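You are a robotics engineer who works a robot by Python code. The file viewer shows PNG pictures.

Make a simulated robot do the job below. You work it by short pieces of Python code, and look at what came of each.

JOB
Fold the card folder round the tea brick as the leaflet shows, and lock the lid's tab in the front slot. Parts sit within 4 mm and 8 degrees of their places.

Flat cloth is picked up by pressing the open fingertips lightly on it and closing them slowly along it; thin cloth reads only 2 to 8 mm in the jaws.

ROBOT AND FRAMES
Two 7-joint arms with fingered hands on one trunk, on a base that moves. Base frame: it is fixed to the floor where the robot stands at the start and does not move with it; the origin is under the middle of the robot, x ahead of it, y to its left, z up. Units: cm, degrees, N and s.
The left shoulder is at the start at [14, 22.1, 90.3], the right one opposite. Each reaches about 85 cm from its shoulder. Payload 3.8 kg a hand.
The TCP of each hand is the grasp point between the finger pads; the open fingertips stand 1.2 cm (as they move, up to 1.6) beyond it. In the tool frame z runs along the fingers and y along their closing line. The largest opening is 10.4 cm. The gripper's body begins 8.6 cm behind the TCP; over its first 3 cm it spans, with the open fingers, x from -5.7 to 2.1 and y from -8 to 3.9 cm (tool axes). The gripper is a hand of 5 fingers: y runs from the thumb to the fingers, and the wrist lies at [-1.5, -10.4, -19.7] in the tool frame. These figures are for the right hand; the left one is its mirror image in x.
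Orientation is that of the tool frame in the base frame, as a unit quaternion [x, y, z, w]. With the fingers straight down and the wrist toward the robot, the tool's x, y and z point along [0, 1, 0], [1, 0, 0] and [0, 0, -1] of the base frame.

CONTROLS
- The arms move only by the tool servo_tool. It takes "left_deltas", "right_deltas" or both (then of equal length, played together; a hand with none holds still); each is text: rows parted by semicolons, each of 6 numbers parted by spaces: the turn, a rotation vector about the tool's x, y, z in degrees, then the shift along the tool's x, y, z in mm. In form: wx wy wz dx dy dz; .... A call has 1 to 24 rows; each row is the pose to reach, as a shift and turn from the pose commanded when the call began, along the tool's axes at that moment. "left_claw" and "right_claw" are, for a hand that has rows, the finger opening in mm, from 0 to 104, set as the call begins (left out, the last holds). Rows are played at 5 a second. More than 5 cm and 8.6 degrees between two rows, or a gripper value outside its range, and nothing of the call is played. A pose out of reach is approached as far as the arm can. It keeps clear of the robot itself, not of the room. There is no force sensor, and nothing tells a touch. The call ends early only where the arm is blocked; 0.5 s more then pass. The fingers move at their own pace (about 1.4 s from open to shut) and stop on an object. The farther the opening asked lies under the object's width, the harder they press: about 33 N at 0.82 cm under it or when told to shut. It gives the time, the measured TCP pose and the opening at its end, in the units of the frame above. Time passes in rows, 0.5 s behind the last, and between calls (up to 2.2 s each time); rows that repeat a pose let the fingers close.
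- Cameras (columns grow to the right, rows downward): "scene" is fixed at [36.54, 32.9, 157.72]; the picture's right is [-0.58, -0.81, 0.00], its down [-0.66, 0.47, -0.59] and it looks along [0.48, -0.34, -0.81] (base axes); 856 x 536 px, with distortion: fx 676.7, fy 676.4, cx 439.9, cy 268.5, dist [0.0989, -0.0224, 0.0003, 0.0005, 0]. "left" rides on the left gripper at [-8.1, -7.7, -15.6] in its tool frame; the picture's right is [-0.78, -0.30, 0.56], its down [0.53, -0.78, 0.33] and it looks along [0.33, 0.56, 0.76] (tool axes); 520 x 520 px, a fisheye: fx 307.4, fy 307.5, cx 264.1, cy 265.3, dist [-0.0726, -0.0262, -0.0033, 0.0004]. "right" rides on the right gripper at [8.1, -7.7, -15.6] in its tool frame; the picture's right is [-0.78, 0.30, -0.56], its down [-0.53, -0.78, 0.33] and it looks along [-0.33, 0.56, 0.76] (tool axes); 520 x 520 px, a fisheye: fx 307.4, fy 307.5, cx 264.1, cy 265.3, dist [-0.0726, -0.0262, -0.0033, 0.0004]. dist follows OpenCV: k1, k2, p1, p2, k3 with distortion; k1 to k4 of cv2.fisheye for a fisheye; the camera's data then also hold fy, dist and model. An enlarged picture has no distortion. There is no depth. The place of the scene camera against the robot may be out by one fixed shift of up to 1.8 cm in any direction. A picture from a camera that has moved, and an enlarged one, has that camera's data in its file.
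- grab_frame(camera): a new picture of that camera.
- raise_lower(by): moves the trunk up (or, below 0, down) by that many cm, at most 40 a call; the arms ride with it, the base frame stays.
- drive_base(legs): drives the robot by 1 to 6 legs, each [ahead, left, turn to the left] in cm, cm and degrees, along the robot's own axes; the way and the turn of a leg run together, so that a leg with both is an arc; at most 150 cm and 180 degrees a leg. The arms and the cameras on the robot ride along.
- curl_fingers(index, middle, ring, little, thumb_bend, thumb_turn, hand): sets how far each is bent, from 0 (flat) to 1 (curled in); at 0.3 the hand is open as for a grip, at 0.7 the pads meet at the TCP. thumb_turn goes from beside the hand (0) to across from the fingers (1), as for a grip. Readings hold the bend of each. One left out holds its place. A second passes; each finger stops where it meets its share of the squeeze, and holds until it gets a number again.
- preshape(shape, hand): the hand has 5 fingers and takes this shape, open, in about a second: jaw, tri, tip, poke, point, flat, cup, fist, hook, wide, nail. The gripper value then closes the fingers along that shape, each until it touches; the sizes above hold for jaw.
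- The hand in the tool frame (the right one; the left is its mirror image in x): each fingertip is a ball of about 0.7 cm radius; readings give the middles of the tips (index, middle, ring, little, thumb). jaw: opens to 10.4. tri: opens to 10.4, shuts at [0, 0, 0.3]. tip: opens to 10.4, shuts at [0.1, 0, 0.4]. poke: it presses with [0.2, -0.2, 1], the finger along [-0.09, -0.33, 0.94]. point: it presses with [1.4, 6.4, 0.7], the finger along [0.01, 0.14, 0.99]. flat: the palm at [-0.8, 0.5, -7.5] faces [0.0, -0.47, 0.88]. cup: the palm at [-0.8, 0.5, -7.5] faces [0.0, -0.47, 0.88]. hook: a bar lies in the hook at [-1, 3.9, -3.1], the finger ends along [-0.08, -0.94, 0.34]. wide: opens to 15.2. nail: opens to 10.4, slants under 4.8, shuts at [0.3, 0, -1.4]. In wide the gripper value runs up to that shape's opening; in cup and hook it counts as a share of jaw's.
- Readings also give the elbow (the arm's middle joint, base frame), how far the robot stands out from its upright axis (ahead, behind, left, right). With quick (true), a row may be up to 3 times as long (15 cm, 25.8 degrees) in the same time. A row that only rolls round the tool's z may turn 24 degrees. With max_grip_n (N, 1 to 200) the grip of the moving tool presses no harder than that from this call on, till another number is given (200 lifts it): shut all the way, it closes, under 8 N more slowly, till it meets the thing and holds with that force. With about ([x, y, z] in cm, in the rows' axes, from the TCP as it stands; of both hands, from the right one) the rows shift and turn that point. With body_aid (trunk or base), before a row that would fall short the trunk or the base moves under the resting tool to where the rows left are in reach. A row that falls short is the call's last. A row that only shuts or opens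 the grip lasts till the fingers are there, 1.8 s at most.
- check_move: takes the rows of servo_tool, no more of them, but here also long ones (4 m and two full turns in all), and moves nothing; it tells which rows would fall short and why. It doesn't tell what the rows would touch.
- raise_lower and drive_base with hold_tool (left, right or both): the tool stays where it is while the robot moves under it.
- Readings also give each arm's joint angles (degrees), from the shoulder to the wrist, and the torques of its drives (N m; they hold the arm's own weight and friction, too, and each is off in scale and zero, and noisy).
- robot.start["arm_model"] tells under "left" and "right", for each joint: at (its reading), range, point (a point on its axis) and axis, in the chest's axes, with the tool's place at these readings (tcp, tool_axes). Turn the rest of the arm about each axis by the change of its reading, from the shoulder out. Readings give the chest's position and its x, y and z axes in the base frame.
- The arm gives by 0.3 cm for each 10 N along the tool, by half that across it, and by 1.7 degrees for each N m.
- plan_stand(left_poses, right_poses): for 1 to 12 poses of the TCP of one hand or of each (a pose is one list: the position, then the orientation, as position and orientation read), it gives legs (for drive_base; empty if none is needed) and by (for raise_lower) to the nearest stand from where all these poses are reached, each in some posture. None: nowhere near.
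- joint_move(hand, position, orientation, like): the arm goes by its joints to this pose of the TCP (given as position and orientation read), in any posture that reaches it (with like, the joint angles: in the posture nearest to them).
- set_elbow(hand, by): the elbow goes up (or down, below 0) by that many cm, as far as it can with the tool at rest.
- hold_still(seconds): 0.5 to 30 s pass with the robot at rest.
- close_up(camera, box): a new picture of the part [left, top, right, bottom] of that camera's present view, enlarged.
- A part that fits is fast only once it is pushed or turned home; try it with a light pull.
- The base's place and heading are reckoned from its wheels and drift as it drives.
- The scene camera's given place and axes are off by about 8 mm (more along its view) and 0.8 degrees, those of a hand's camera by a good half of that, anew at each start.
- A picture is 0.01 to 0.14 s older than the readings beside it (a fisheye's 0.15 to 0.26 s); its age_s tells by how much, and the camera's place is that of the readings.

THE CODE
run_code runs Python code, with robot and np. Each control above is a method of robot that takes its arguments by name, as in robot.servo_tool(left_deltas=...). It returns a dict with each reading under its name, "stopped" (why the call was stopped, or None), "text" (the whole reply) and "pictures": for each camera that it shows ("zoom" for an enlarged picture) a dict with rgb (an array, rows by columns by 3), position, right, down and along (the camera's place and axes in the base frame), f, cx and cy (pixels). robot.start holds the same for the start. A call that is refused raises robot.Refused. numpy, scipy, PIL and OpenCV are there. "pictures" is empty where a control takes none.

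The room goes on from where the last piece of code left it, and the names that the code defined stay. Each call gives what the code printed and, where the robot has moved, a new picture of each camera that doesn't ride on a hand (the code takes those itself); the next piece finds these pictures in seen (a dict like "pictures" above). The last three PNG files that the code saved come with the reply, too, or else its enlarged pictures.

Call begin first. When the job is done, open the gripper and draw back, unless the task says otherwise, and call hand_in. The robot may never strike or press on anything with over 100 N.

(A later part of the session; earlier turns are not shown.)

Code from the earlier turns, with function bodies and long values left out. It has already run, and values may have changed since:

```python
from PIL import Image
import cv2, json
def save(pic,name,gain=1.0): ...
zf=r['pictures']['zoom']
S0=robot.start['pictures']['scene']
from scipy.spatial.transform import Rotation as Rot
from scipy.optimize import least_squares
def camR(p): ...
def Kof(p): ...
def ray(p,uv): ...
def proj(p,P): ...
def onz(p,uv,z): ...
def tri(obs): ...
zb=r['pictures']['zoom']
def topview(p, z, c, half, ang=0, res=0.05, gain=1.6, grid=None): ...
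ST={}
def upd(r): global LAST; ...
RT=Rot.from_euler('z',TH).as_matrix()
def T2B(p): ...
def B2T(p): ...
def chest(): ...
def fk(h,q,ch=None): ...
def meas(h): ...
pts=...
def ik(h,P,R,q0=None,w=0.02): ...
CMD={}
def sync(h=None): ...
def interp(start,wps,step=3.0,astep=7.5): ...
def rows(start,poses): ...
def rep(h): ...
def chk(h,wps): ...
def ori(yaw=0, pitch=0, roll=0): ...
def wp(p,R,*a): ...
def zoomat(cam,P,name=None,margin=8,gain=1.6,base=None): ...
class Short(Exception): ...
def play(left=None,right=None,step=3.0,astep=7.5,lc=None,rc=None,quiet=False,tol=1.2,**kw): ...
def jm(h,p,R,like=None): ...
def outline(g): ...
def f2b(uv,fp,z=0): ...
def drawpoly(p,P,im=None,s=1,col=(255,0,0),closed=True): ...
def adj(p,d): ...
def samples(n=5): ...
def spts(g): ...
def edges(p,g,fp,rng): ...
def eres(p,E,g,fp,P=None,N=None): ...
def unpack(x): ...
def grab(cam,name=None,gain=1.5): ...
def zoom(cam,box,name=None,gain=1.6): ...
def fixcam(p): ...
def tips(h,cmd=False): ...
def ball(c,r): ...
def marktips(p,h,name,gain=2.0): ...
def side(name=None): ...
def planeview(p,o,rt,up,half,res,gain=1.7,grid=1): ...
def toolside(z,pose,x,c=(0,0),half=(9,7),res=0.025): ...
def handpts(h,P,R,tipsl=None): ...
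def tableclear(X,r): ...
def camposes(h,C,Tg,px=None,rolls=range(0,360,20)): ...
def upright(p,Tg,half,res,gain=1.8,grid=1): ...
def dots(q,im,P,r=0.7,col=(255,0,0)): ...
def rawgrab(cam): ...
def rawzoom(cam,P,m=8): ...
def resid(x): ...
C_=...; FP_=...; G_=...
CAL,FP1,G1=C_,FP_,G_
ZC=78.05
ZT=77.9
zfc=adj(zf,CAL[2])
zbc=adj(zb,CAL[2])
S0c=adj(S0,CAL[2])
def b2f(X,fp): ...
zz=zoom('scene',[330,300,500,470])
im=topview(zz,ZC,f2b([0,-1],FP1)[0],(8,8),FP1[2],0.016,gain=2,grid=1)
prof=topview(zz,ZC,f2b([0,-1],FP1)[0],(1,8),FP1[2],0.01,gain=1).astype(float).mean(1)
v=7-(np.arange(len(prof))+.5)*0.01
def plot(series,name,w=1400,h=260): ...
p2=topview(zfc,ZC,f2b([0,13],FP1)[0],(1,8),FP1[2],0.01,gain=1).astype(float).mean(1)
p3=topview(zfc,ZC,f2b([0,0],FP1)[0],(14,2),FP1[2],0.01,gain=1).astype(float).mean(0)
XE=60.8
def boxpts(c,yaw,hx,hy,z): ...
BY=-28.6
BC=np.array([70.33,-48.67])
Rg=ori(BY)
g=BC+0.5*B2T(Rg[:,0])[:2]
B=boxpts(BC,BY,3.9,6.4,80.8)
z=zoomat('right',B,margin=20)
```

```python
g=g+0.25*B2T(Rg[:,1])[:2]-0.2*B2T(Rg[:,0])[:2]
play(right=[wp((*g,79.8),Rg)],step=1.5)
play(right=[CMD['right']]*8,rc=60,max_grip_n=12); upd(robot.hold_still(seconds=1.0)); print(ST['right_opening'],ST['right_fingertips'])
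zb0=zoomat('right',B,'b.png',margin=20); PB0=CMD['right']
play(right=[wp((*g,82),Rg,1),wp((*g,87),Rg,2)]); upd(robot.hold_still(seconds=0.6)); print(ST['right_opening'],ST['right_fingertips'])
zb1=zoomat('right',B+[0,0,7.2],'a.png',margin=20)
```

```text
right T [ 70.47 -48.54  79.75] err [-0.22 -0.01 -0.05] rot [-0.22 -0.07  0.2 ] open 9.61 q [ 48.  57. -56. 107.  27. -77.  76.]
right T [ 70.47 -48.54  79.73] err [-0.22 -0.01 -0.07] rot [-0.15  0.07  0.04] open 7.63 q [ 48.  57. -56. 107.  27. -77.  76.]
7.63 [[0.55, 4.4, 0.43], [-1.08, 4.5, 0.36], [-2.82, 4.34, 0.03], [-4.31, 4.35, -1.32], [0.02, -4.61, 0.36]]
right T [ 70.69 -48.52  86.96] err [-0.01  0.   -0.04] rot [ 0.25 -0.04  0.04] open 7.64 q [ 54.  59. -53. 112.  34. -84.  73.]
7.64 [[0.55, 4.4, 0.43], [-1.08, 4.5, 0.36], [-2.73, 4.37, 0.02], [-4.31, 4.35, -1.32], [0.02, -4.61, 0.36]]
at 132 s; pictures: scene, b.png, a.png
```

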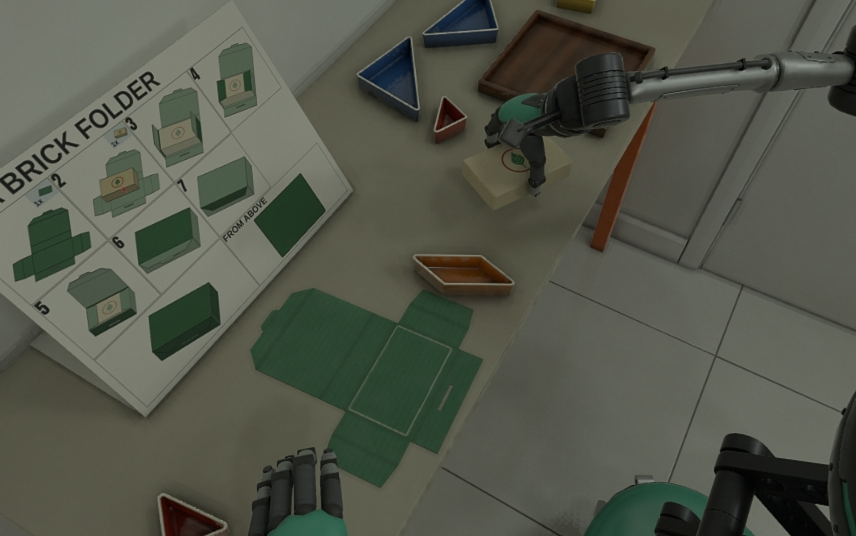

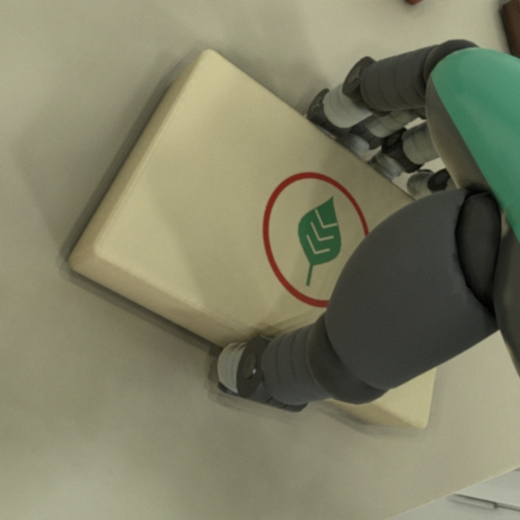

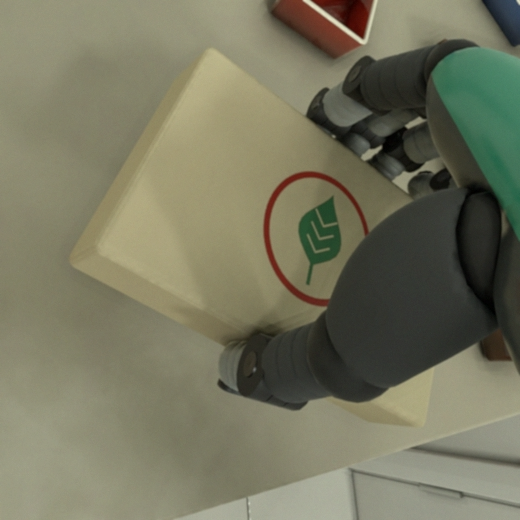

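```python
FY=FP1[2]-24.1; Rp=ori(FY); tc=B2T(f2b([0.04,0.15],FP1)[0])[:2]
gp=tc+0.5*B2T(Rp[:,0])[:2]+0.1*B2T(Rp[:,1])[:2]
play(right=[wp((*gp,87),Rp),wp((*gp,80.35),Rp,1.5)]); upd(robot.hold_still(seconds=0.6))
Bt=boxpts(tc,FY,3.9,6.4,81.35); Bb=boxpts(tc,FY,3.9,6.4,78.45)
ims=[]
for cam in('right','left','scene'):
    z=zoomat(cam,np.vstack([Bt,Bb]),margin=10); im=drawpoly(z,Bt,s=1.6 if cam!='scene' else 1.3,col=(255,0,0)); drawpoly(z,Bb,im,s=1.6 if cam!='scene' else 1.3,col=(0,0,255)); drawpoly(z,f2b(outline(G1),FP1),im,s=1.6 if cam!='scene' else 1.3,col=(255,255,0)); Image.fromarray(im).save(cam+'.png')
```

```text
right T [ 70.21 -16.75  80.48] err [ 0.07 -0.12  0.13] rot [ 0.09  0.07 -0.04] open 7.63 q [ 60.  18. -72.  94.  21. -80.  65.]
at 136 s; pictures: scene, right.png, left.png, scene.png
```

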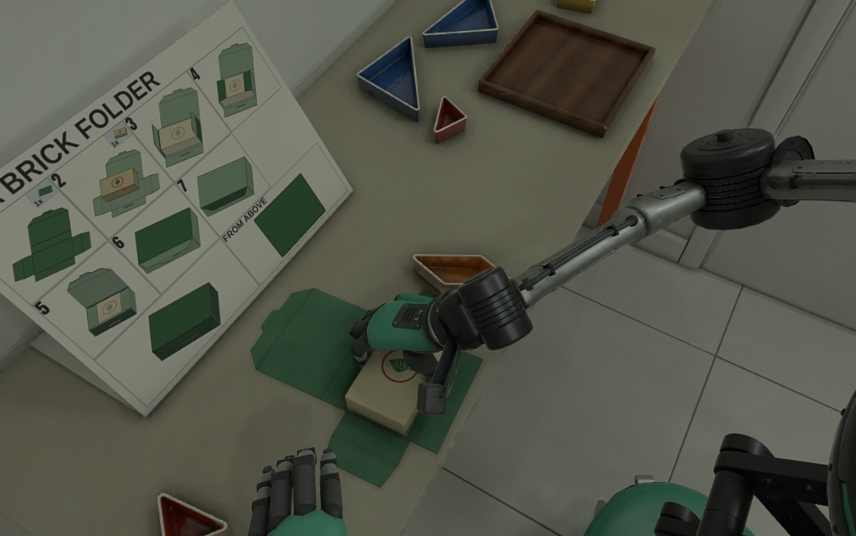

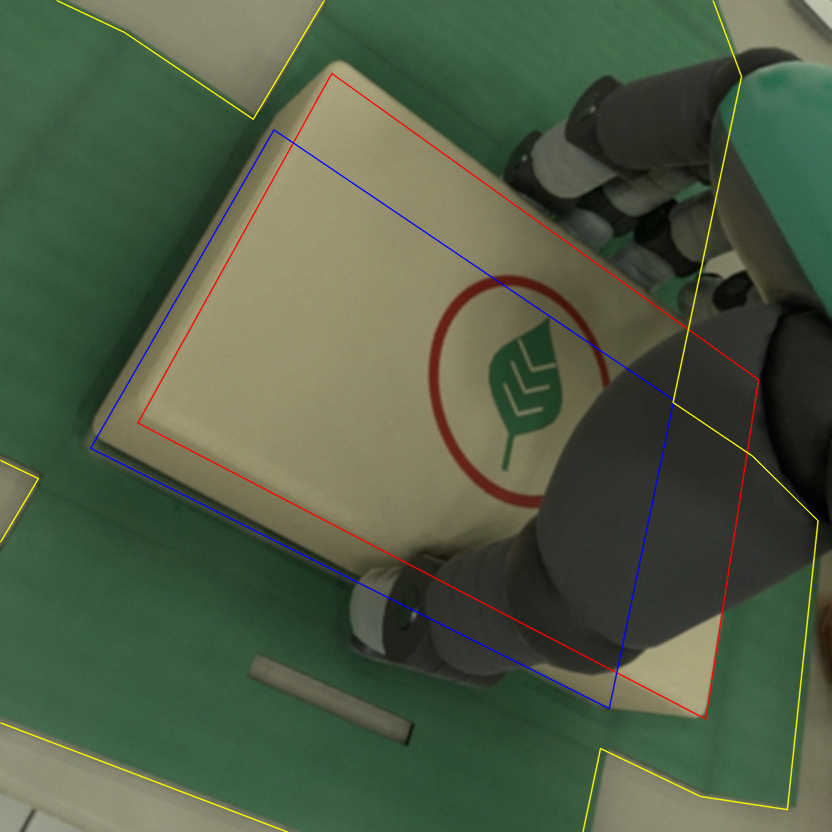

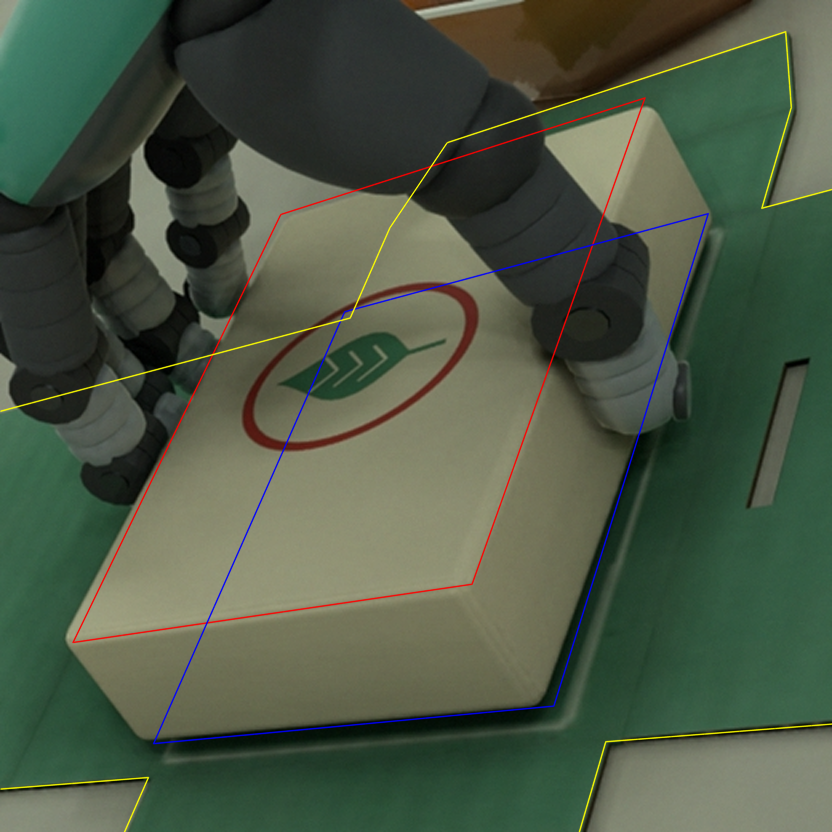

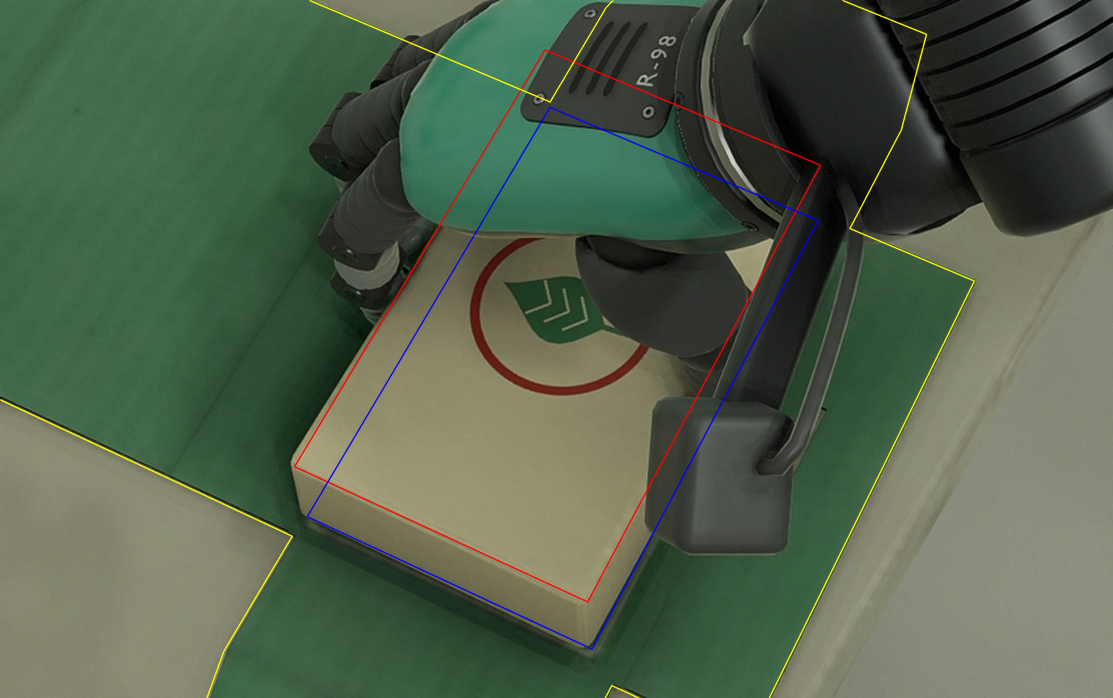

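```python
gp2=gp-0.1*B2T(Rp[:,1])[:2]; Rp2=ori(FY+0.8)
play(right=[wp((*gp2,80.3),Rp2),wp((*gp2,79.9),Rp2,0.2)])
play(right=[CMD['right']]*6,rc=100); upd(robot.hold_still(seconds=0.5)); print(ST['right_fingertips'])
play(right=[wp((*gp2,88),Rp2,2),wp((66,-36,94),ori(30))])
z=zoom('scene',[310,280,500,490]); im=topview(z,ZC+2.9,f2b([0,0],FP1)[0],(9,8),FP1[2],0.02,gain=2,grid=1); Image.fromarray(im).save('a.png')
Bt=boxpts(tc,FY,3.9,6.4,80.95); Bb=boxpts(tc,FY,3.9,6.4,78.05)
for cam in('right','left'):
    z=zoomat(cam,np.vstack([Bt,Bb]),margin=10); im=drawpoly(z,Bt,s=1.6,col=(255,0,0));  drawpoly(z,f2b(outline(G1),FP1),im,s=1.6,col=(255,255,0)); Image.fromarray(im).save(cam+'.png')
```

```text
right T [ 70.15 -16.76  79.96] err [ 0.11 -0.12  0.06] rot [0.25 0.04 0.09] open 7.63 q [ 60.  19. -72.  94.  21. -79.  65.]
right T [ 70.17 -16.76  79.91] err [ 0.13 -0.13  0.01] rot [ 0.16 -0.03 -0.07] open 9.9 q [ 60.  18. -72.  94.  21. -79.  65.]
[[0.62, 5.59, 0.44], [-1.09, 5.75, 0.31], [-2.74, 5.82, -0.03], [-4.36, 5.29, -1.79], [-0.01, -5.84, 0.25]]
right T [ 66.01 -35.96  94.11] err [0.01 0.04 0.11] rot [ 0.09 -0.08  0.26] open 9.9 q [ 59.  61. -50. 121.  63. -70.  23.]
at 143 s; pictures: scene, a.png, right.png, left.png
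```

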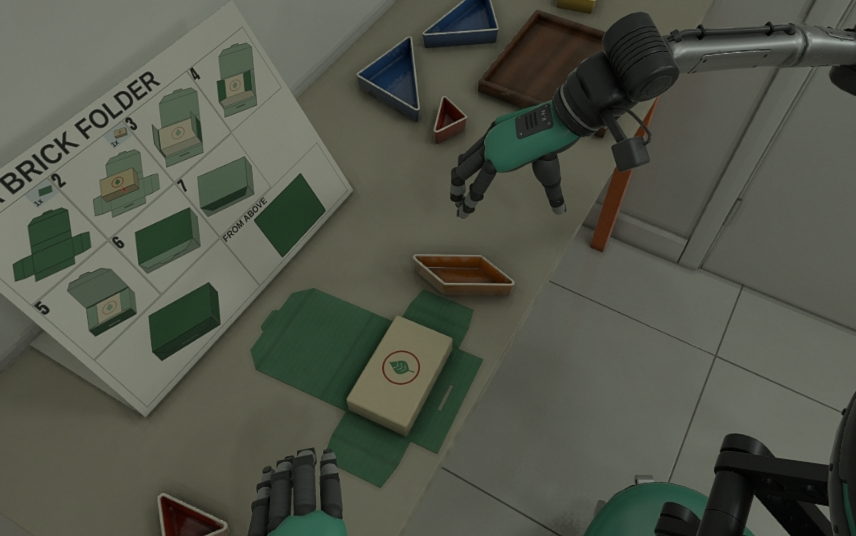

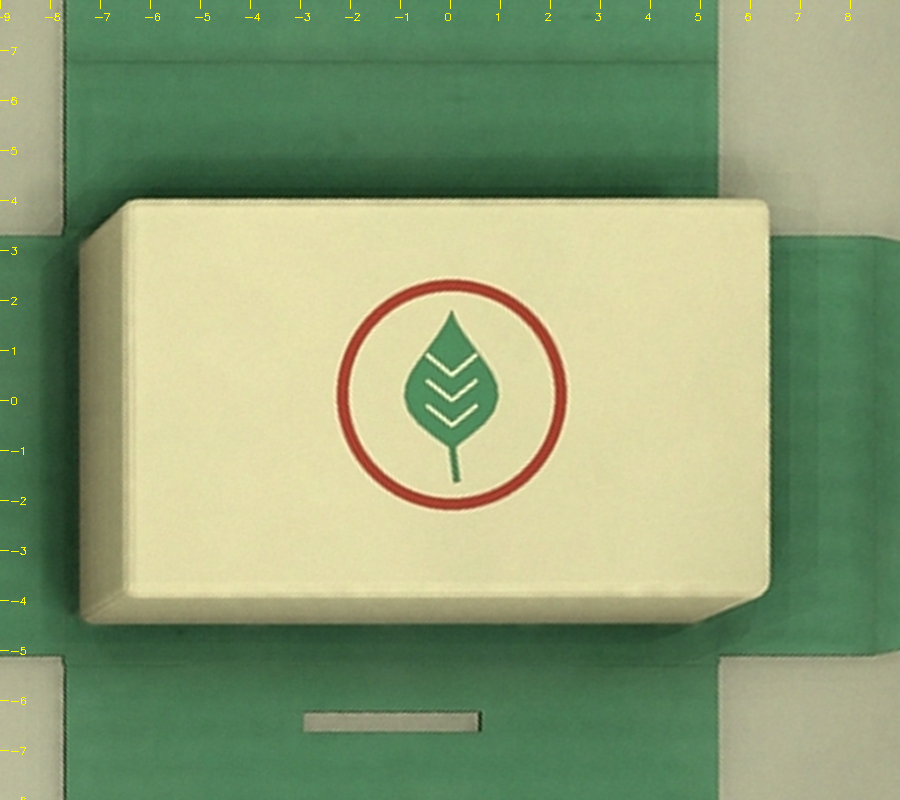

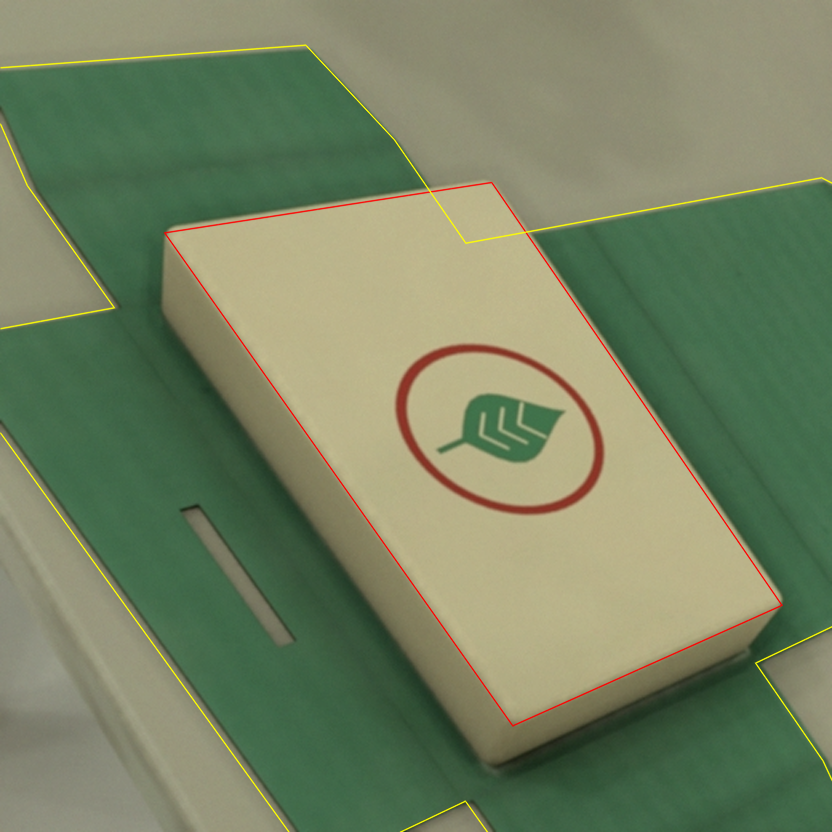

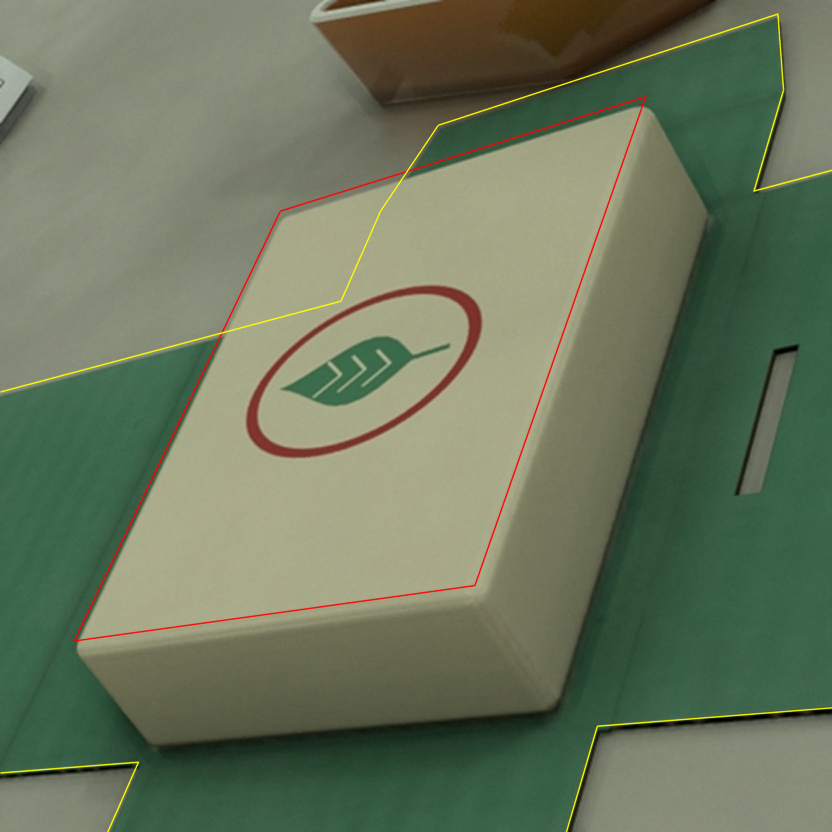

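```python
FP=FP1.copy(); FP[:2]=f2b([0.04,0],FP1)[0][:2]; FP[3]=ZT     # folder frame, z from the table top
def F(u,v,z): return f2b([u,v],FP,z)[0]
def fo(yaw=0,pitch=0,roll=0): return ori(FP[2]-24.1+yaw,pitch,roll)
def tp(h,k,uvz,R,*a,off=None):
    t=np.array(TIP[h][k] if off is None else off); return (F(*uvz)-R@t,R)+a
TIP={}
def settle(h,t=1.5):
    upd(robot.hold_still(seconds=t)); TIP[h]=np.array(ST[h+'_fingertips']); print(h,TIP[h].ravel())
def tipF(h,cmd=False): return b2f(tips(h,cmd),FP)
upd(robot.preshape(shape='poke',hand='right')); upd(robot.preshape(shape='nail',hand='left'))
play(left=[wp((68,2,90),fo(-90))],lc=45); settle('left',2); settle('right',0.5)
Rr=fo(40,15); Rl=fo(-90)
play(right=[tp('right',0,(3.5,0,7),Rr),tp('right',0,(3.5,0,4.3),Rr,1.5)],left=[tp('left',4,(-14.8,-0.2,4),Rl),tp('left',4,(-14.8,-0.2,1.5),Rl,1.5)])
def touchdown(h,k,uv,z0,z1,R,dz=0.1):
    for z in np.arange(z0,z1-1e-6,-dz):
        play(**{h:[tp(h,k,(*uv,z),R)]},quiet=True); P,Rk,_=fk(h,ST[h+'_joint angles'])
        print(round(z,2),tipF(h)[k],np.round(b2f(P+Rk@TIP[h][k],FP)[0][2],2),np.array(ST[h+'_fingertips'][k])-TIP[h][k],ST[h+'_joint torques'][:6])
touchdown('right',0,(3.5,0),4.1,3.7,Rr)
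touchdown('left',4,(-14.8,-0.2),1.3,0.9,Rl)
z=zoomat('left',ball(F(-13.5,0,0.5),3),'a.png',gain=2)
```

```text
left T [68.01  2.13 89.94] err [ 0.01  0.13 -0.06] rot [ 0.17  0.32 -0.28] open 4.53 q [ 56.  50. -41.  89.  96. -85. -59.]
left [-0.08  2.98 -1.46  0.94 -0.37 -4.68  2.47 -0.69 -5.5   3.57 -0.82 -6.13 -0.13 -3.03 -1.57]
right [ 0.38 -0.99 -0.09 -0.95 -0.45 -4.7  -2.55 -0.8  -5.5  -3.69 -0.96 -6.08  1.63  0.84 -3.87]
left T [69.01 -5.31 77.71] err [-0.02  0.1  -0.12] rot [-0.21  0.15 -0.06] open 4.53 q [ 51.  39. -49.  81.  87. -72. -63.]
right T [ 71.14 -20.15  82.36] err [-0.    0.08 -0.01] rot [0.01 0.06 0.2 ] open 0.0 q [ 52.  37. -62. 102.  43. -43.  16.]
4.1 [ 3.38 -0.03  4.21] 4.23 [0. 0. 0.] [11.88, -0.98, 8.61, 3.96, -0.28, 0.59]
4.0 [ 3.37 -0.03  4.2 ] 4.23 [0. 0. 0.] [12.09, -0.71, 8.45, 3.7, -0.3, 0.65]
3.9 [ 3.57 -0.31  4.11] 4.04 [ 0.09 -0.17 -0.14] [12.4, -0.67, 8.13, 3.91, -0.29, 0.58]
3.8 [ 3.54 -0.29  4.09] 3.98 [ 0.09 -0.17 -0.14] [11.32, -0.53, 7.36, 3.46, -0.23, 0.37]
3.7 [3.3  0.14 4.05] 4.06 [0.   0.33 0.09] [10.52, 0.29, 7.05, 3.25, -0.26, 0.28]
1.3 [-14.92  -0.25   1.33] 1.41 [0. 0. 0.] [13.47, 1.11, 5.94, 4.27, 0.74, 0.45]
1.2 [-14.9   -0.24   1.3 ] 1.36 [0. 0. 0.] [13.58, 0.63, 5.71, 4.41, 0.68, 0.53]
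1.1 [-14.91  -0.19   1.13] 1.3 [0. 0. 0.] [13.09, 0.44, 5.38, 4.67, 0.65, 0.53]
1.0 [-14.87  -0.24   1.12] 1.27 [0. 0. 0.] [12.2, 1.48, 4.75, 4.45, 0.5, 0.23]
0.9 [-14.9   -0.28   1.11] 1.22 [0. 0. 0.] [12.86, 1.05, 4.9, 3.7, 0.24, 0.32]
at 158 s; pictures: scene, a.png
```

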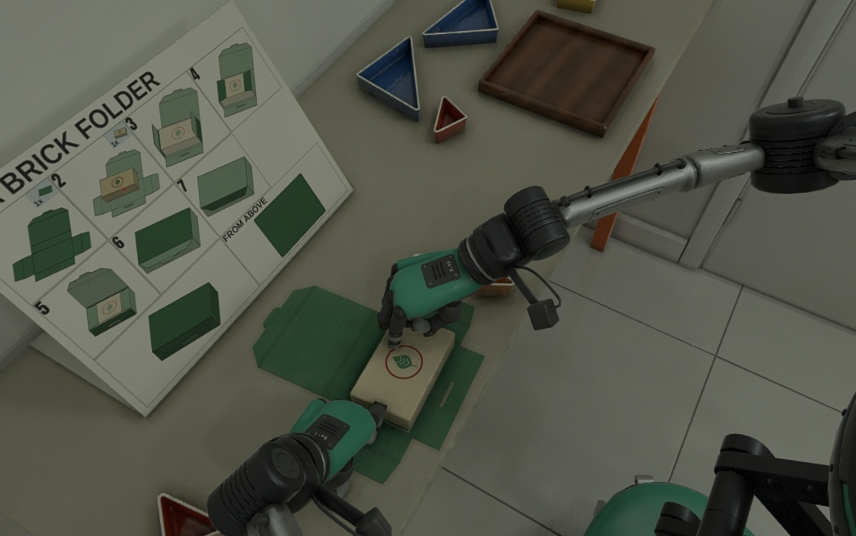

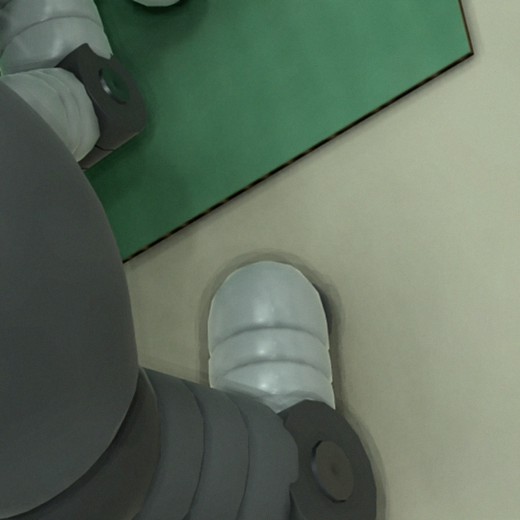

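```python
play(left=[tp('left',4,(-15.3,-0.2,1.6),Rl),tp('left',4,(-16,-0.2,8),Rl),wp((66,8,92),fo(-60))],right=[tp('right',0,(3.5,0,8),Rr),wp((66,-38,94),ori(30))])
upd(robot.hold_still(seconds=0.5))
G2=np.array([6.79,-4.5,4.37,3.53,3.52,9.28,2.21,2.0,0.8,1.72,3.24,2.98,-4.52,4.2,0.6])
def fitfolder(p,fp0,rngs=(1.2,0.6,0.4),keep=None):
    fp=np.array(fp0,float); fp[3]=ZC-0.03
    for rng in rngs:
        E=edges(p,G2,fp,rng)
        if keep is not None: E=E[keep(spts(G2)[0][E[:,0].astype(int)])]
        x=least_squares(lambda x:eres(p,E,G2,np.r_[x,fp[3]]),fp[:3],loss='soft_l1',f_scale=0.03).x; fp[:3]=x
    e=eres(p,E,G2,fp); print('folder fit',len(E),round(np.median(abs(e)),3),'T',B2T([fp[0],fp[1],0])[:2],round(fp[2]-24.1,2)); fp[3]=ZT; return fp
def fitlogo(p,fp,z=3.05):
    im=topview(p,ZT+z,f2b([0,0],fp)[0],(5,5),fp[2],0.02,gain=1).astype(float); m=(im[...,0]>1.5*im[...,1])&(im[...,0]>40)
    yy,xx=np.nonzero(m); x=(xx+.5)*.02-5; y=5-(yy+.5)*.02
    s=least_squares(lambda c:np.hypot(x-c[0],y-c[1])-c[2],[0,0,2.2],loss='soft_l1',f_scale=.1).x; print('logo',s,len(x)); return s
print('before'); fitfolder(zfc,FP)
z=zoom('scene',[235,240,525,500]); FP=fitfolder(z,FP); fitlogo(z,FP)
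Image.fromarray(topview(z,ZC,F(3,3,0),(19,18),FP[2],0.04,gain=1.8,grid=2)).save('a.png')
z2=zoom('scene',[400,150,580,310]); Image.fromarray(np.clip((z2['rgb']*0.8+zb['rgb']*0.8),0,255).astype(np.uint8)).save('b.png')
```

```text
left T [66.08  8.07 91.83] err [ 0.08  0.07 -0.17] rot [-0.21 -0.25 -0.03] open 4.47 q [ 44.  70. -33. 106.  95. -66. -33.]
right T [ 66.09 -37.98  94.  ] err [ 0.09  0.02 -0.  ] rot [0.32 0.02 0.26] open 0.0 q [ 60.  65. -50. 121.  66. -66.  21.]
before
folder fit 86 0.027 T [ 69.99 -17.09] 4.07
folder fit 83 0.025 T [ 69.94 -17.56] 4.21
logo [0.36 0.13 2.19] 6883
at 161 s; pictures: scene, a.png, b.png
```

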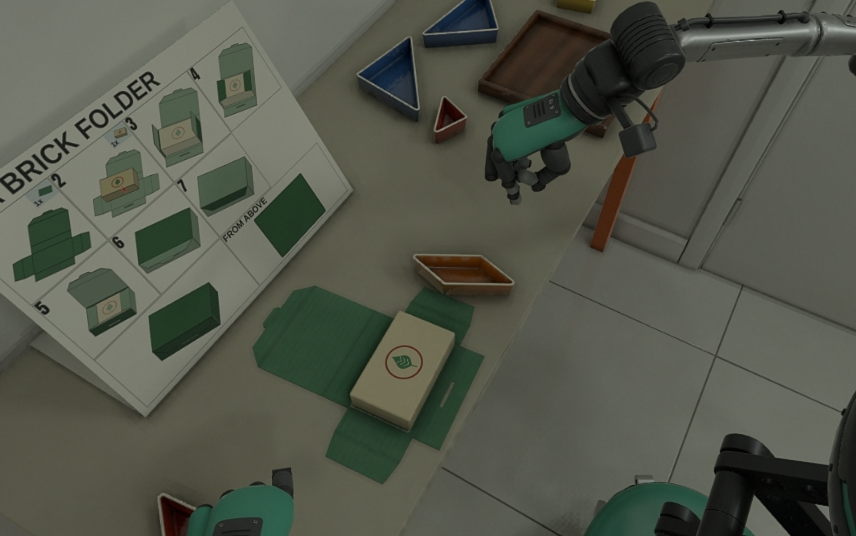

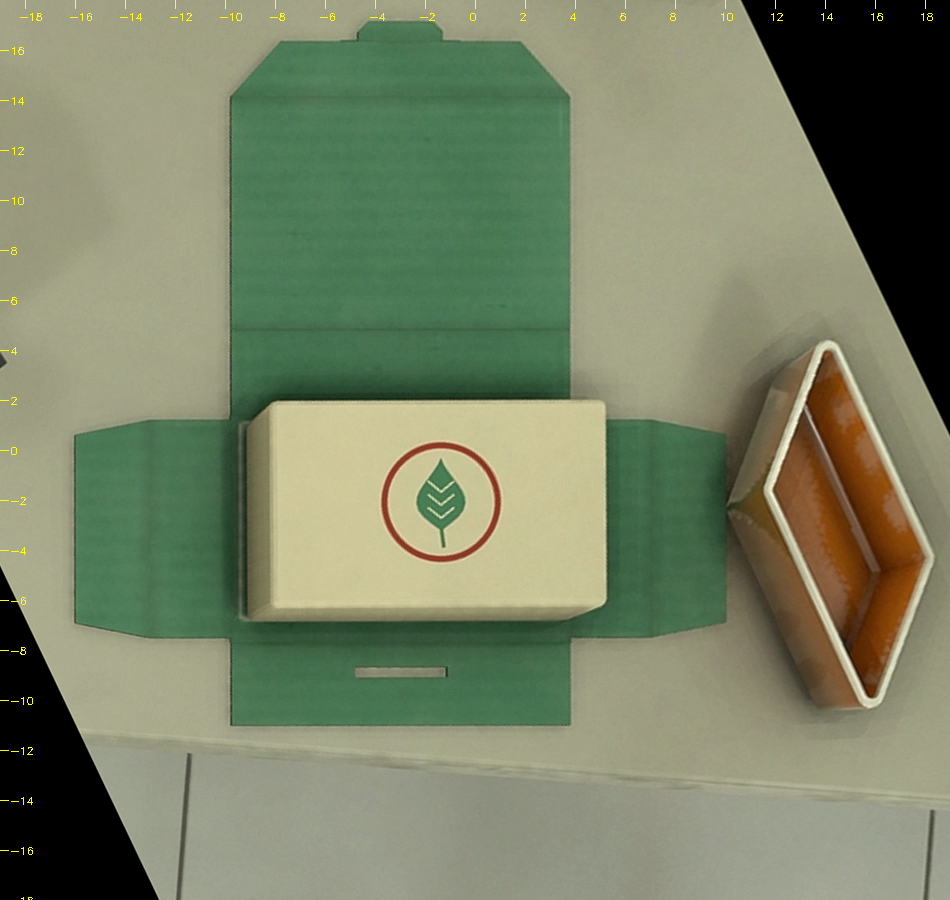

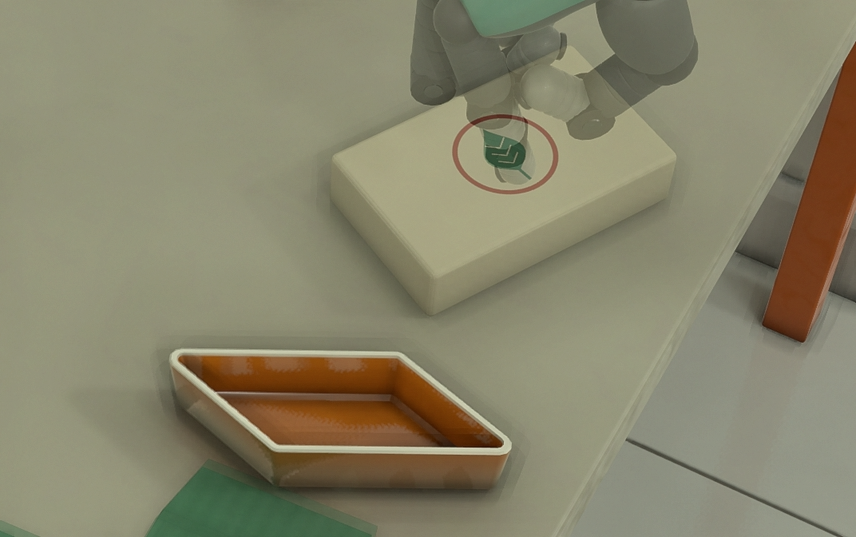

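```python
MCP=np.array([[0.9,3.9,-8.3],[-1.1,3.9,-8.3],[-2.9,3.6,-8.6],[-4.5,2.9,-9.2]]); LNK=np.array([[4.5,2.65,1.75],[4.9,2.75,1.8],[4.6,2.65,1.75],[3.9,2.3,1.7]])
def chain(k,t):
    m=MCP[k]; L=LNK[k]
    def ps(x):
        a=np.array([x[0],x[0]-x[1],x[0]-1.8*x[1]]); return m[1:]+np.cumsum(np.c_[np.sin(a),np.cos(a)]*L[:,None],0)
    x=least_squares(lambda x:ps(x)[-1]-t[1:],[0.2,0.7],bounds=([-1.5,0],[1.5,2])).x; p=ps(x); p[-1]=t[1:]
    return np.array([m,[m[0]+(t[0]-m[0])*.6,*p[0]],[m[0]+(t[0]-m[0])*.85,*p[1]],t])
def handmodel(h,T=None):
    s=np.array([1 if h=='right' else -1,1,1]); T=np.array(T if T is not None else ST[h+'_fingertips'])*s; X=[];r=[];lab=[]
    for k in range(4):
        c=chain(k,T[k])
        for j,(rad) in enumerate((0.9,0.75,0.68)):
            for f in (0.25,0.5,0.75,1): X.append(c[j]+(c[j+1]-c[j])*f); r.append(rad); lab.append('imrl'[k]+str(j+1)+('T' if j==2 and f==1 else ''))
    cm=np.array([0.6,-3.3,-11.8]); t=T[4]; d=t-cm; D=np.linalg.norm(d); e=d/D; o=np.array([0.3,-1,0.]); o-=e*(o@e); o/=np.linalg.norm(o); bow=np.sqrt(max(12.9**2-D**2,0))*0.3
    c=[cm,cm+d*0.55+o*bow*0.8,cm+d*0.86+o*bow,t]
    for j,rad in enumerate((1.9,1.05,0.78)):
        for f in (0.25,0.5,0.75,1): X.append(c[j]+(c[j+1]-c[j])*f); r.append(rad if not(j==0 and f==1) else 1.3); lab.append('t'+str(j+1)+('T' if j==2 and f==1 else ''))
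    for x,y,z,rad,l in[(0.6,3,-9.2,1.6,'palm'),(-1.8,3,-9.2,1.6,'palm'),(-4.2,2.2,-9.8,1.6,'palm'),(-0.2,0,-11,2.2,'palm'),(-3.4,0,-11,2.2,'palm'),(-1.5,-3,-12.5,3.2,'palm'),(-1.5,-6.5,-14.8,4.0,'flange'),(-1.5,-10.4,-19.7,5.3,'wrist'),(8.5,-8.4,-16.6,2.6,'cam'),(4,-8,-16.5,1.6,'cam')]:
        X.append(np.array([x,y,z])); r.append(rad); lab.append(l)
    return np.array(X)*s,np.array(r),lab
def boxd(X,c,R,hs):
    d=np.abs((X-c)@R)-hs; return np.linalg.norm(np.maximum(d,0),axis=1)+np.minimum(d.max(1),0)
def FR(): 
    a=np.radians(FP[2]); return np.array([[np.sin(a),np.cos(a),0],[-np.cos(a),np.sin(a),0],[0,0,1]])
def obstacles():
    return {'table':(T2B([XE+40,-30,ZT-1.6]),RT,np.array([40,80,1.6])),'brick':(F(0,0.15,1.6),FR(),np.array([6.4,3.9,1.45])),
     'dish':(T2B([70.5,-33.9,ZT+1.3]),RT@Rot.from_euler('z',12,degrees=True).as_matrix(),np.array([7.4,3.4,1.35])),
     'leaflet':(T2B([93.3+15*0.42+0.5,-19,ZT+15*0.9]),RT@Rot.from_euler('y',25,degrees=True).as_matrix(),np.array([0.7,21.5,15])),
     'red':(T2B([75,15.5,ZT+1.4]),RT,np.array([4.5,4,1.4]))}
def clear(h,poses,T=None,other=True,thr=1.0,start=None):
    X0,r,lab=handmodel(h,T); ob=obstacles(); best={}
    o='left' if h=='right' else 'right'; Xo,ro,lo=handmodel(o); Po,Ro=CMD[o] if other is True else other; Xo=Po+Xo@Ro.T
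    for i,(P,R) in enumerate(interp(start or CMD[h],poses,1.0,5)):
        X=P+X0@R.T
        for n,b in ob.items():
            d=boxd(X,*b)-r
            for j in np.where(d<thr)[0]:
                key=(n,lab[j]); best[key]=min(best.get(key,9),round(float(d[j]),2))
        d=np.linalg.norm(X[:,None]-Xo[None],axis=2)-r[:,None]-ro[None]
        if d.min()<2*thr:
            j,k=np.unravel_index(d.argmin(),d.shape); key=('other '+lo[k],lab[j]); best[key]=min(best.get(key,9),round(float(d.min()),2))
    print(h,'clearance',best)
def drawhand(p,h,im=None):
    im=np.clip(p['rgb']*1.7,0,255).astype(np.uint8) if im is None else im; X0,r,lab=handmodel(h); P,R=CMD[h]
    for x,rr in zip(P+X0@R.T,r): dots(p,im,x,rr)
    return im
print('red dish',B2T(onz(S0c,[(160,493),(228,527)],ZT+2.6)))
upd(robot.preshape(shape='jaw',hand='right')); play(right=[CMD['right']],rc=102,quiet=True)
upd(robot.curl_fingers(index=1,middle=1,ring=1,little=1,hand='left')); settle('left',2); settle('right',0.5)
Rp=fo(0); off=np.array([-0.5,-0.1,0])
w=[tp('right',0,(0.36+1.5,0.13,10),Rp,off=off),tp('right',0,(0.36+1.5,0.13,2.05),Rp,1.5,off=off)]; clear('right',w)
play(right=w[:1])
z=zoomat('left',ball(CMD['right'][0]+[0,0,8],13)); Image.fromarray(drawhand(z,'right')).save('a.png')
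z=zoomat('right',ball(CMD['left'][0]+[0,0,8],13)); Image.fromarray(drawhand(z,'left')).save('b.png')
```

```text
red dish [[84.81  7.95 80.5 ]
 [76.23  7.2  80.5 ]]
left [-0.53 -0.49 -5.82  0.84 -0.68 -5.85  2.39 -1.   -6.21  3.63 -0.92 -6.68 -0.13 -3.03 -1.57]
right [ 0.68  5.83  0.22 -1.11  5.87  0.42 -2.93  5.7   0.07 -4.3   5.3  -1.69  0.04 -5.89  0.26]
right clearance {('table', 'm3T'): 0.95, ('brick', 'l3T'): 0.95}
right T [ 70.19 -18.87  87.87] err [-0.08  0.03 -0.03] rot [0.25 0.04 0.1 ] open 10.08 q [ 65.  22. -66. 102.  28. -87.  62.]
Traceback (most recent call last):
  File "code31", line 55, in <module>
    z=zoomat('right',ball(CMD['left'][0]+[0,0,8],13)); Image.fromarray(drawhand(z,'left')).save('b.png')
                                                                       ~~~~~~~~^^^^^^^^^^
  File "code31", line 46, in drawhand
    for x,rr in zip(P+X0@R.T,r): dots(p,im,x,rr)
                                 ~~~~^^^^^^^^^^^
  File "code21", line 9, in dots
    uv=proj(q,t)[0]; rr=r*q['f']/((t-q['position'])@q['along']); cv2.circle(im,tuple(np.round(uv*16).astype(int)),int(rr*16),col,1,cv2.LINE_AA,4)
                                                                 ~~~~~~~~~~^^^^^^^^^^^^^^^^^^^^^^^^^^^^^^^^^^^^^^^^^^^^^^^^^^^^^^^^^^^^^^^^^^^^^^
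cv2.error: OpenCV(4.12.0) /io/opencv/modules/imgproc/src/drawing.cpp:1912: error: (-215:Assertion failed) radius >= 0 && thickness <= MAX_THICKNESS && 0 <= shift && shift <= XY_SHIFT in function 'circle'
at 169 s; pictures: scene, a.png
```

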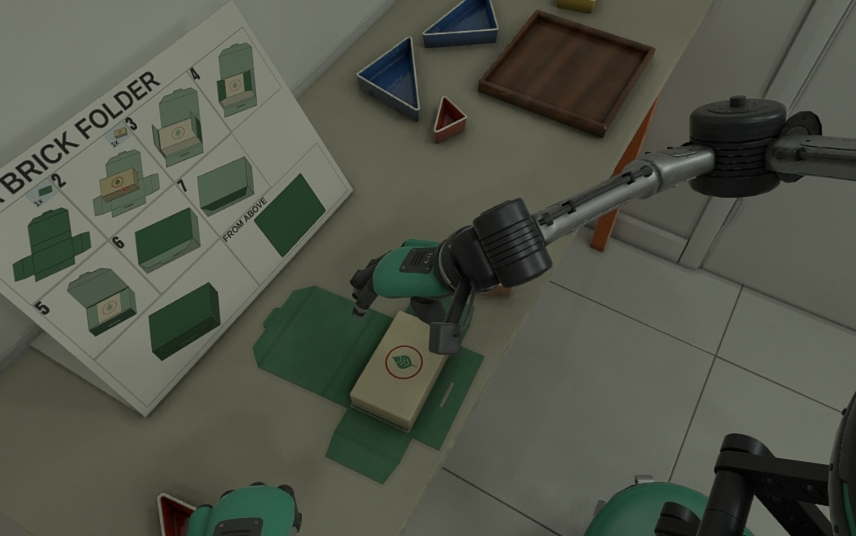

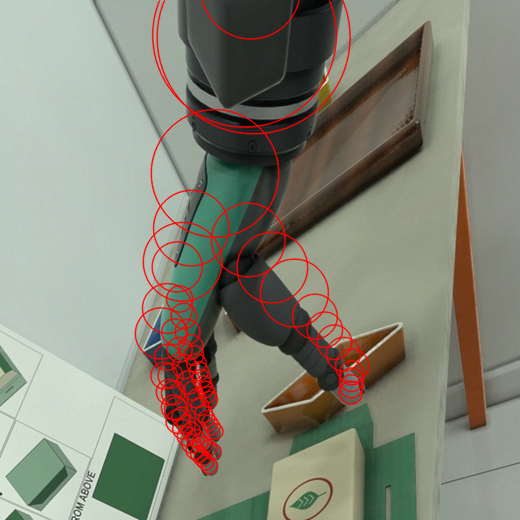

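```python
import inspect
_ob=obstacles
def obstacles():
    o=_ob(); o['red']=(T2B([80.5,9.5,ZT+1.4]),RT,np.array([4.8,3,1.4])); return o
def dots(q,im,P,r=0.7,col=(255,0,0)):
    for t in np.array(P).reshape(-1,3):
        D_=(t-q['position'])@q['along']
        if D_<2: continue
        uv=proj(q,t)[0]; cv2.circle(im,tuple(np.round(uv*16).astype(int)),int(r*q['f']/D_*16),col,1,cv2.LINE_AA,4)
B_=lambda u,v,z,*a: tp('right',0,(u,v,z),Rp,*a,off=off)
play(right=[B_(0.36,0.13,6),B_(0.36,0.13,2.05,1.5)])
play(right=[CMD['right']]*8,rc=60,max_grip_n=12); upd(robot.hold_still(seconds=1.0)); print(ST['right_opening'],ST['right_fingertips'])
play(right=[B_(0.36,0.13,2.4,0.2),B_(0.0,0.15,2.4,0.2)]); upd(robot.hold_still(seconds=0.5))
tc=B2T(F(0,0.15,0))[:2]; FY=FP[2]-24.1
Bt=boxpts(tc,FY,3.9,6.4,81.3); Bb=boxpts(tc,FY,3.9,6.4,78.4)
for cam in('right','left'):
    z=zoomat(cam,np.vstack([Bt,Bb]),margin=10); im=drawpoly(z,Bt,s=1.6,col=(255,0,0)); drawpoly(z,Bb,im,s=1.6,col=(0,0,255)); drawpoly(z,f2b(outline(G2),FP,0.15),im,s=1.6,col=(255,255,0)); Image.fromarray(im).save(cam+'.png')
z=zoom('scene',[235,240,525,500]); fp=fitfolder(z,FP); z=zoom('scene',[330,310,480,450]); Image.fromarray(topview(z,ZT+3.4,F(0,0,0),(9,7),FP[2],0.02,gain=2,grid=1)).save('a.png')
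```

```text
right T [ 70.25 -17.52  79.8 ] err [ 0.09 -0.12 -0.15] rot [0.25 0.04 0.1 ] open 10.08 q [ 60.  20. -72.  94.  21. -78.  65.]
right T [ 70.22 -17.51  79.79] err [ 0.06 -0.11 -0.16] rot [ 0.16 -0.03  0.1 ] open 7.51 q [ 60.  20. -72.  94.  22. -78.  65.]
7.49 [[0.58, 4.31, 0.36], [-1.1, 4.48, 0.38], [-2.68, 4.34, 0.0], [-4.26, 4.23, -1.3], [0.03, -4.68, 0.31]]
right T [ 70.28 -16.98  80.23] err [ 0.13  0.06 -0.07] rot [0.25 0.04 0.1 ] open 7.51 q [ 60.  19. -72.  94.  22. -79.  65.]
folder fit 67 0.019 T [ 69.86 -17.52] 3.2
at 176 s; pictures: scene, right.png, left.png, a.png
```

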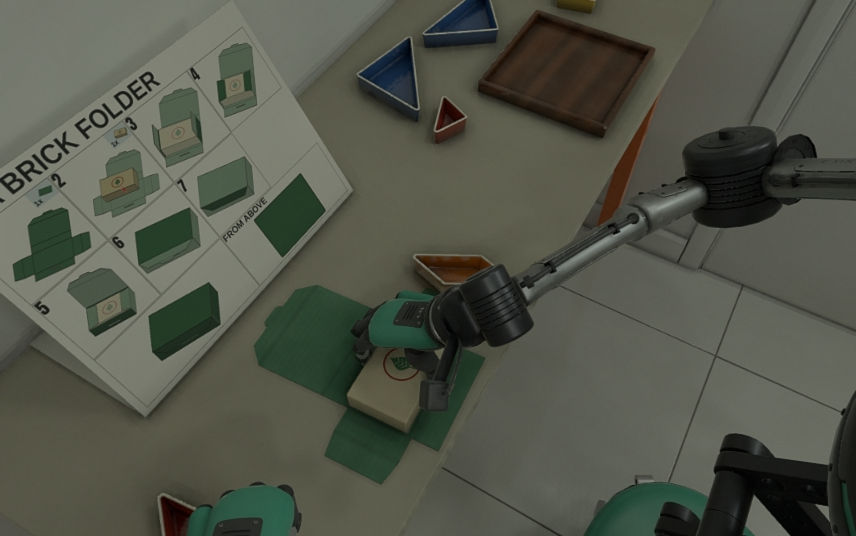

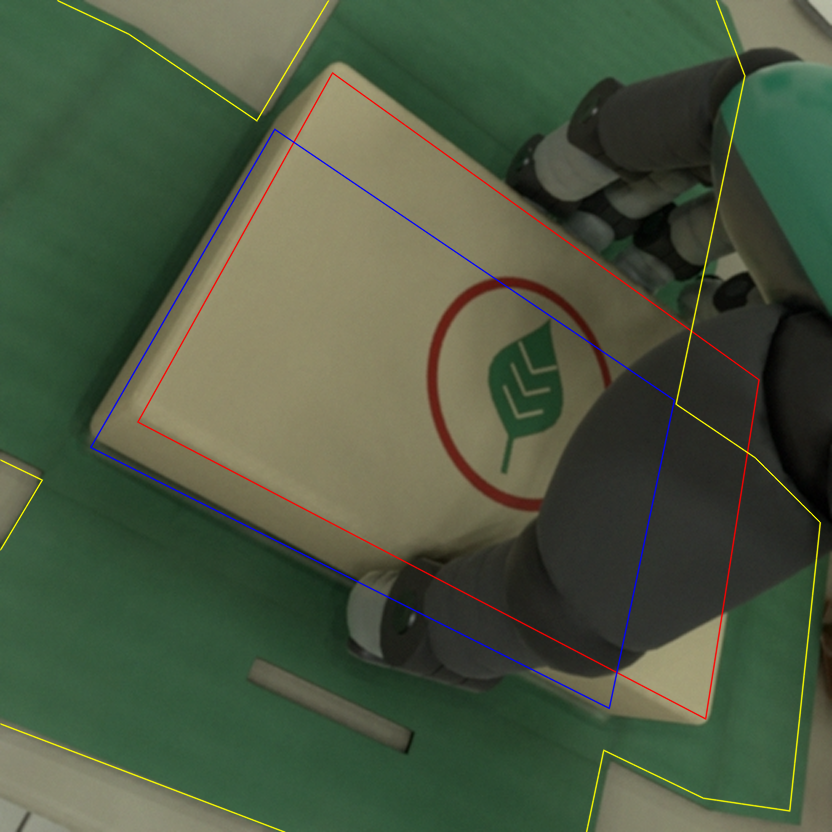

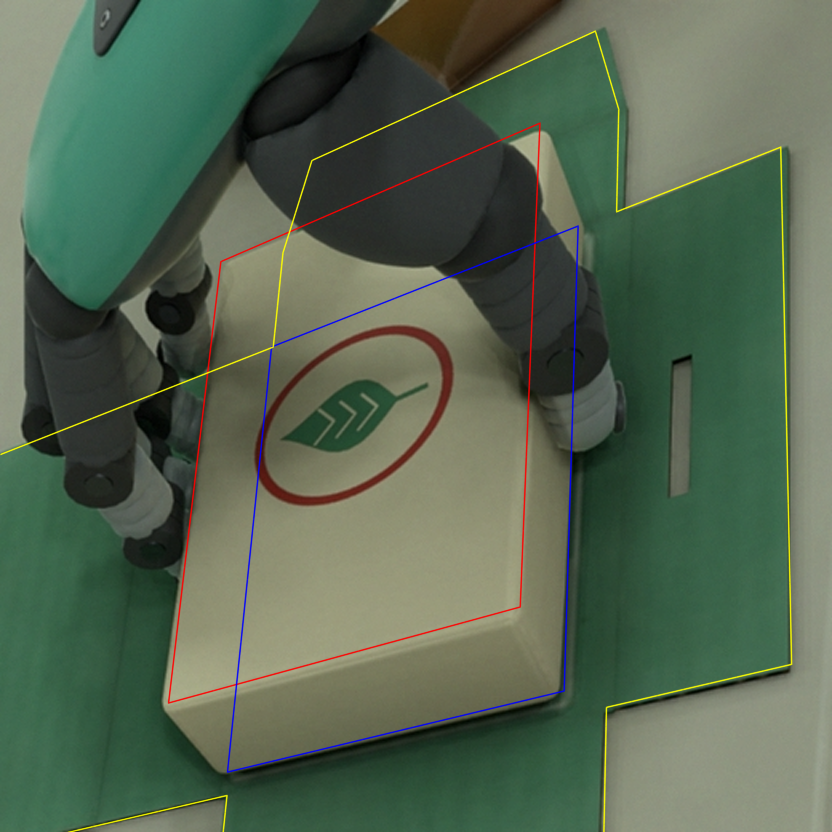

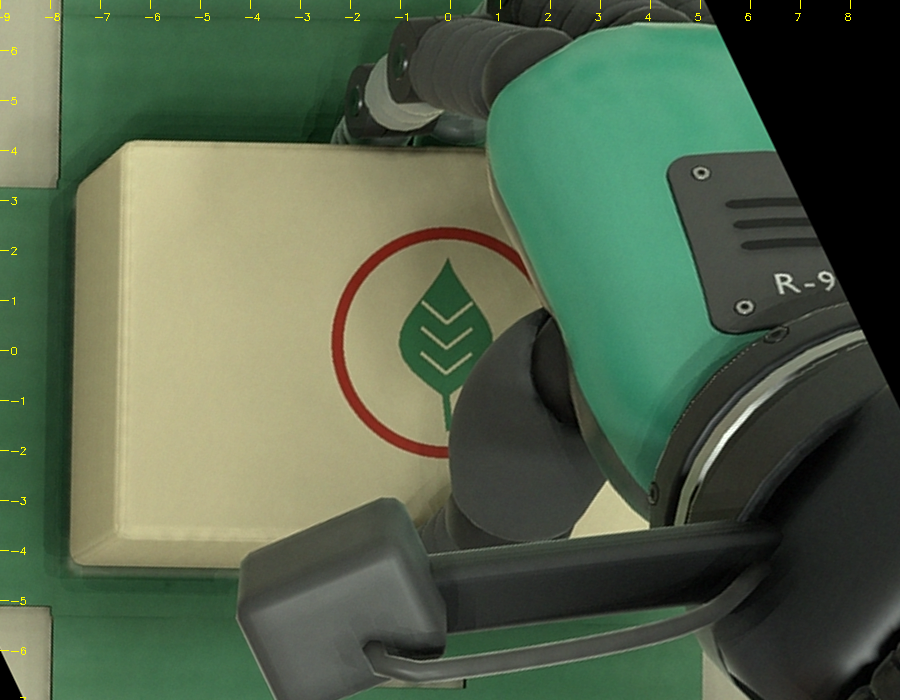

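```python
Rq=fo(0.3)
play(right=[tp('right',0,(0,0.05,2.4),Rq,off=off),tp('right',0,(0,0.05,2.0),Rq,0.15,off=off)])
Rq=fo(-3.5)
play(right=[tp('right',0,(-3.5,-0.2,2.0),Rq,0.4,off=off)],astep=1); upd(robot.hold_still(seconds=0.5))
FPg=fp.copy(); FPg[:2]=F(-3.5,-0.3,0)[:2]; FPg[2]-=3.8
z=zoom('scene',[215,260,505,530]); FP=fitfolder(z,FPg); z=zoom('scene',[310,330,460,470]); Image.fromarray(topview(z,ZT+3.05,F(0,0,0),(9,7),FP[2],0.02,gain=2,grid=1)).save('a.png'); fitlogo(z,FP)
```

```text
right T [ 70.04 -17.08  79.98] err [-0.01 -0.03  0.08] rot [ 0.25  0.04 -0.2 ] open 7.5 q [ 60.  19. -72.  94.  21. -79.  65.]
right T [ 69.59 -13.66  79.87] err [ 0.01 -0.07 -0.03] rot [0.07 0.32 0.1 ] open 7.47 q [ 60.  12. -72.  89.  18. -82.  69.]
folder fit 65 0.025 T [ 69.81 -16.55] 1.49
logo [-2.51 -0.31  2.19] 3745
at 179 s; pictures: scene, a.png
```

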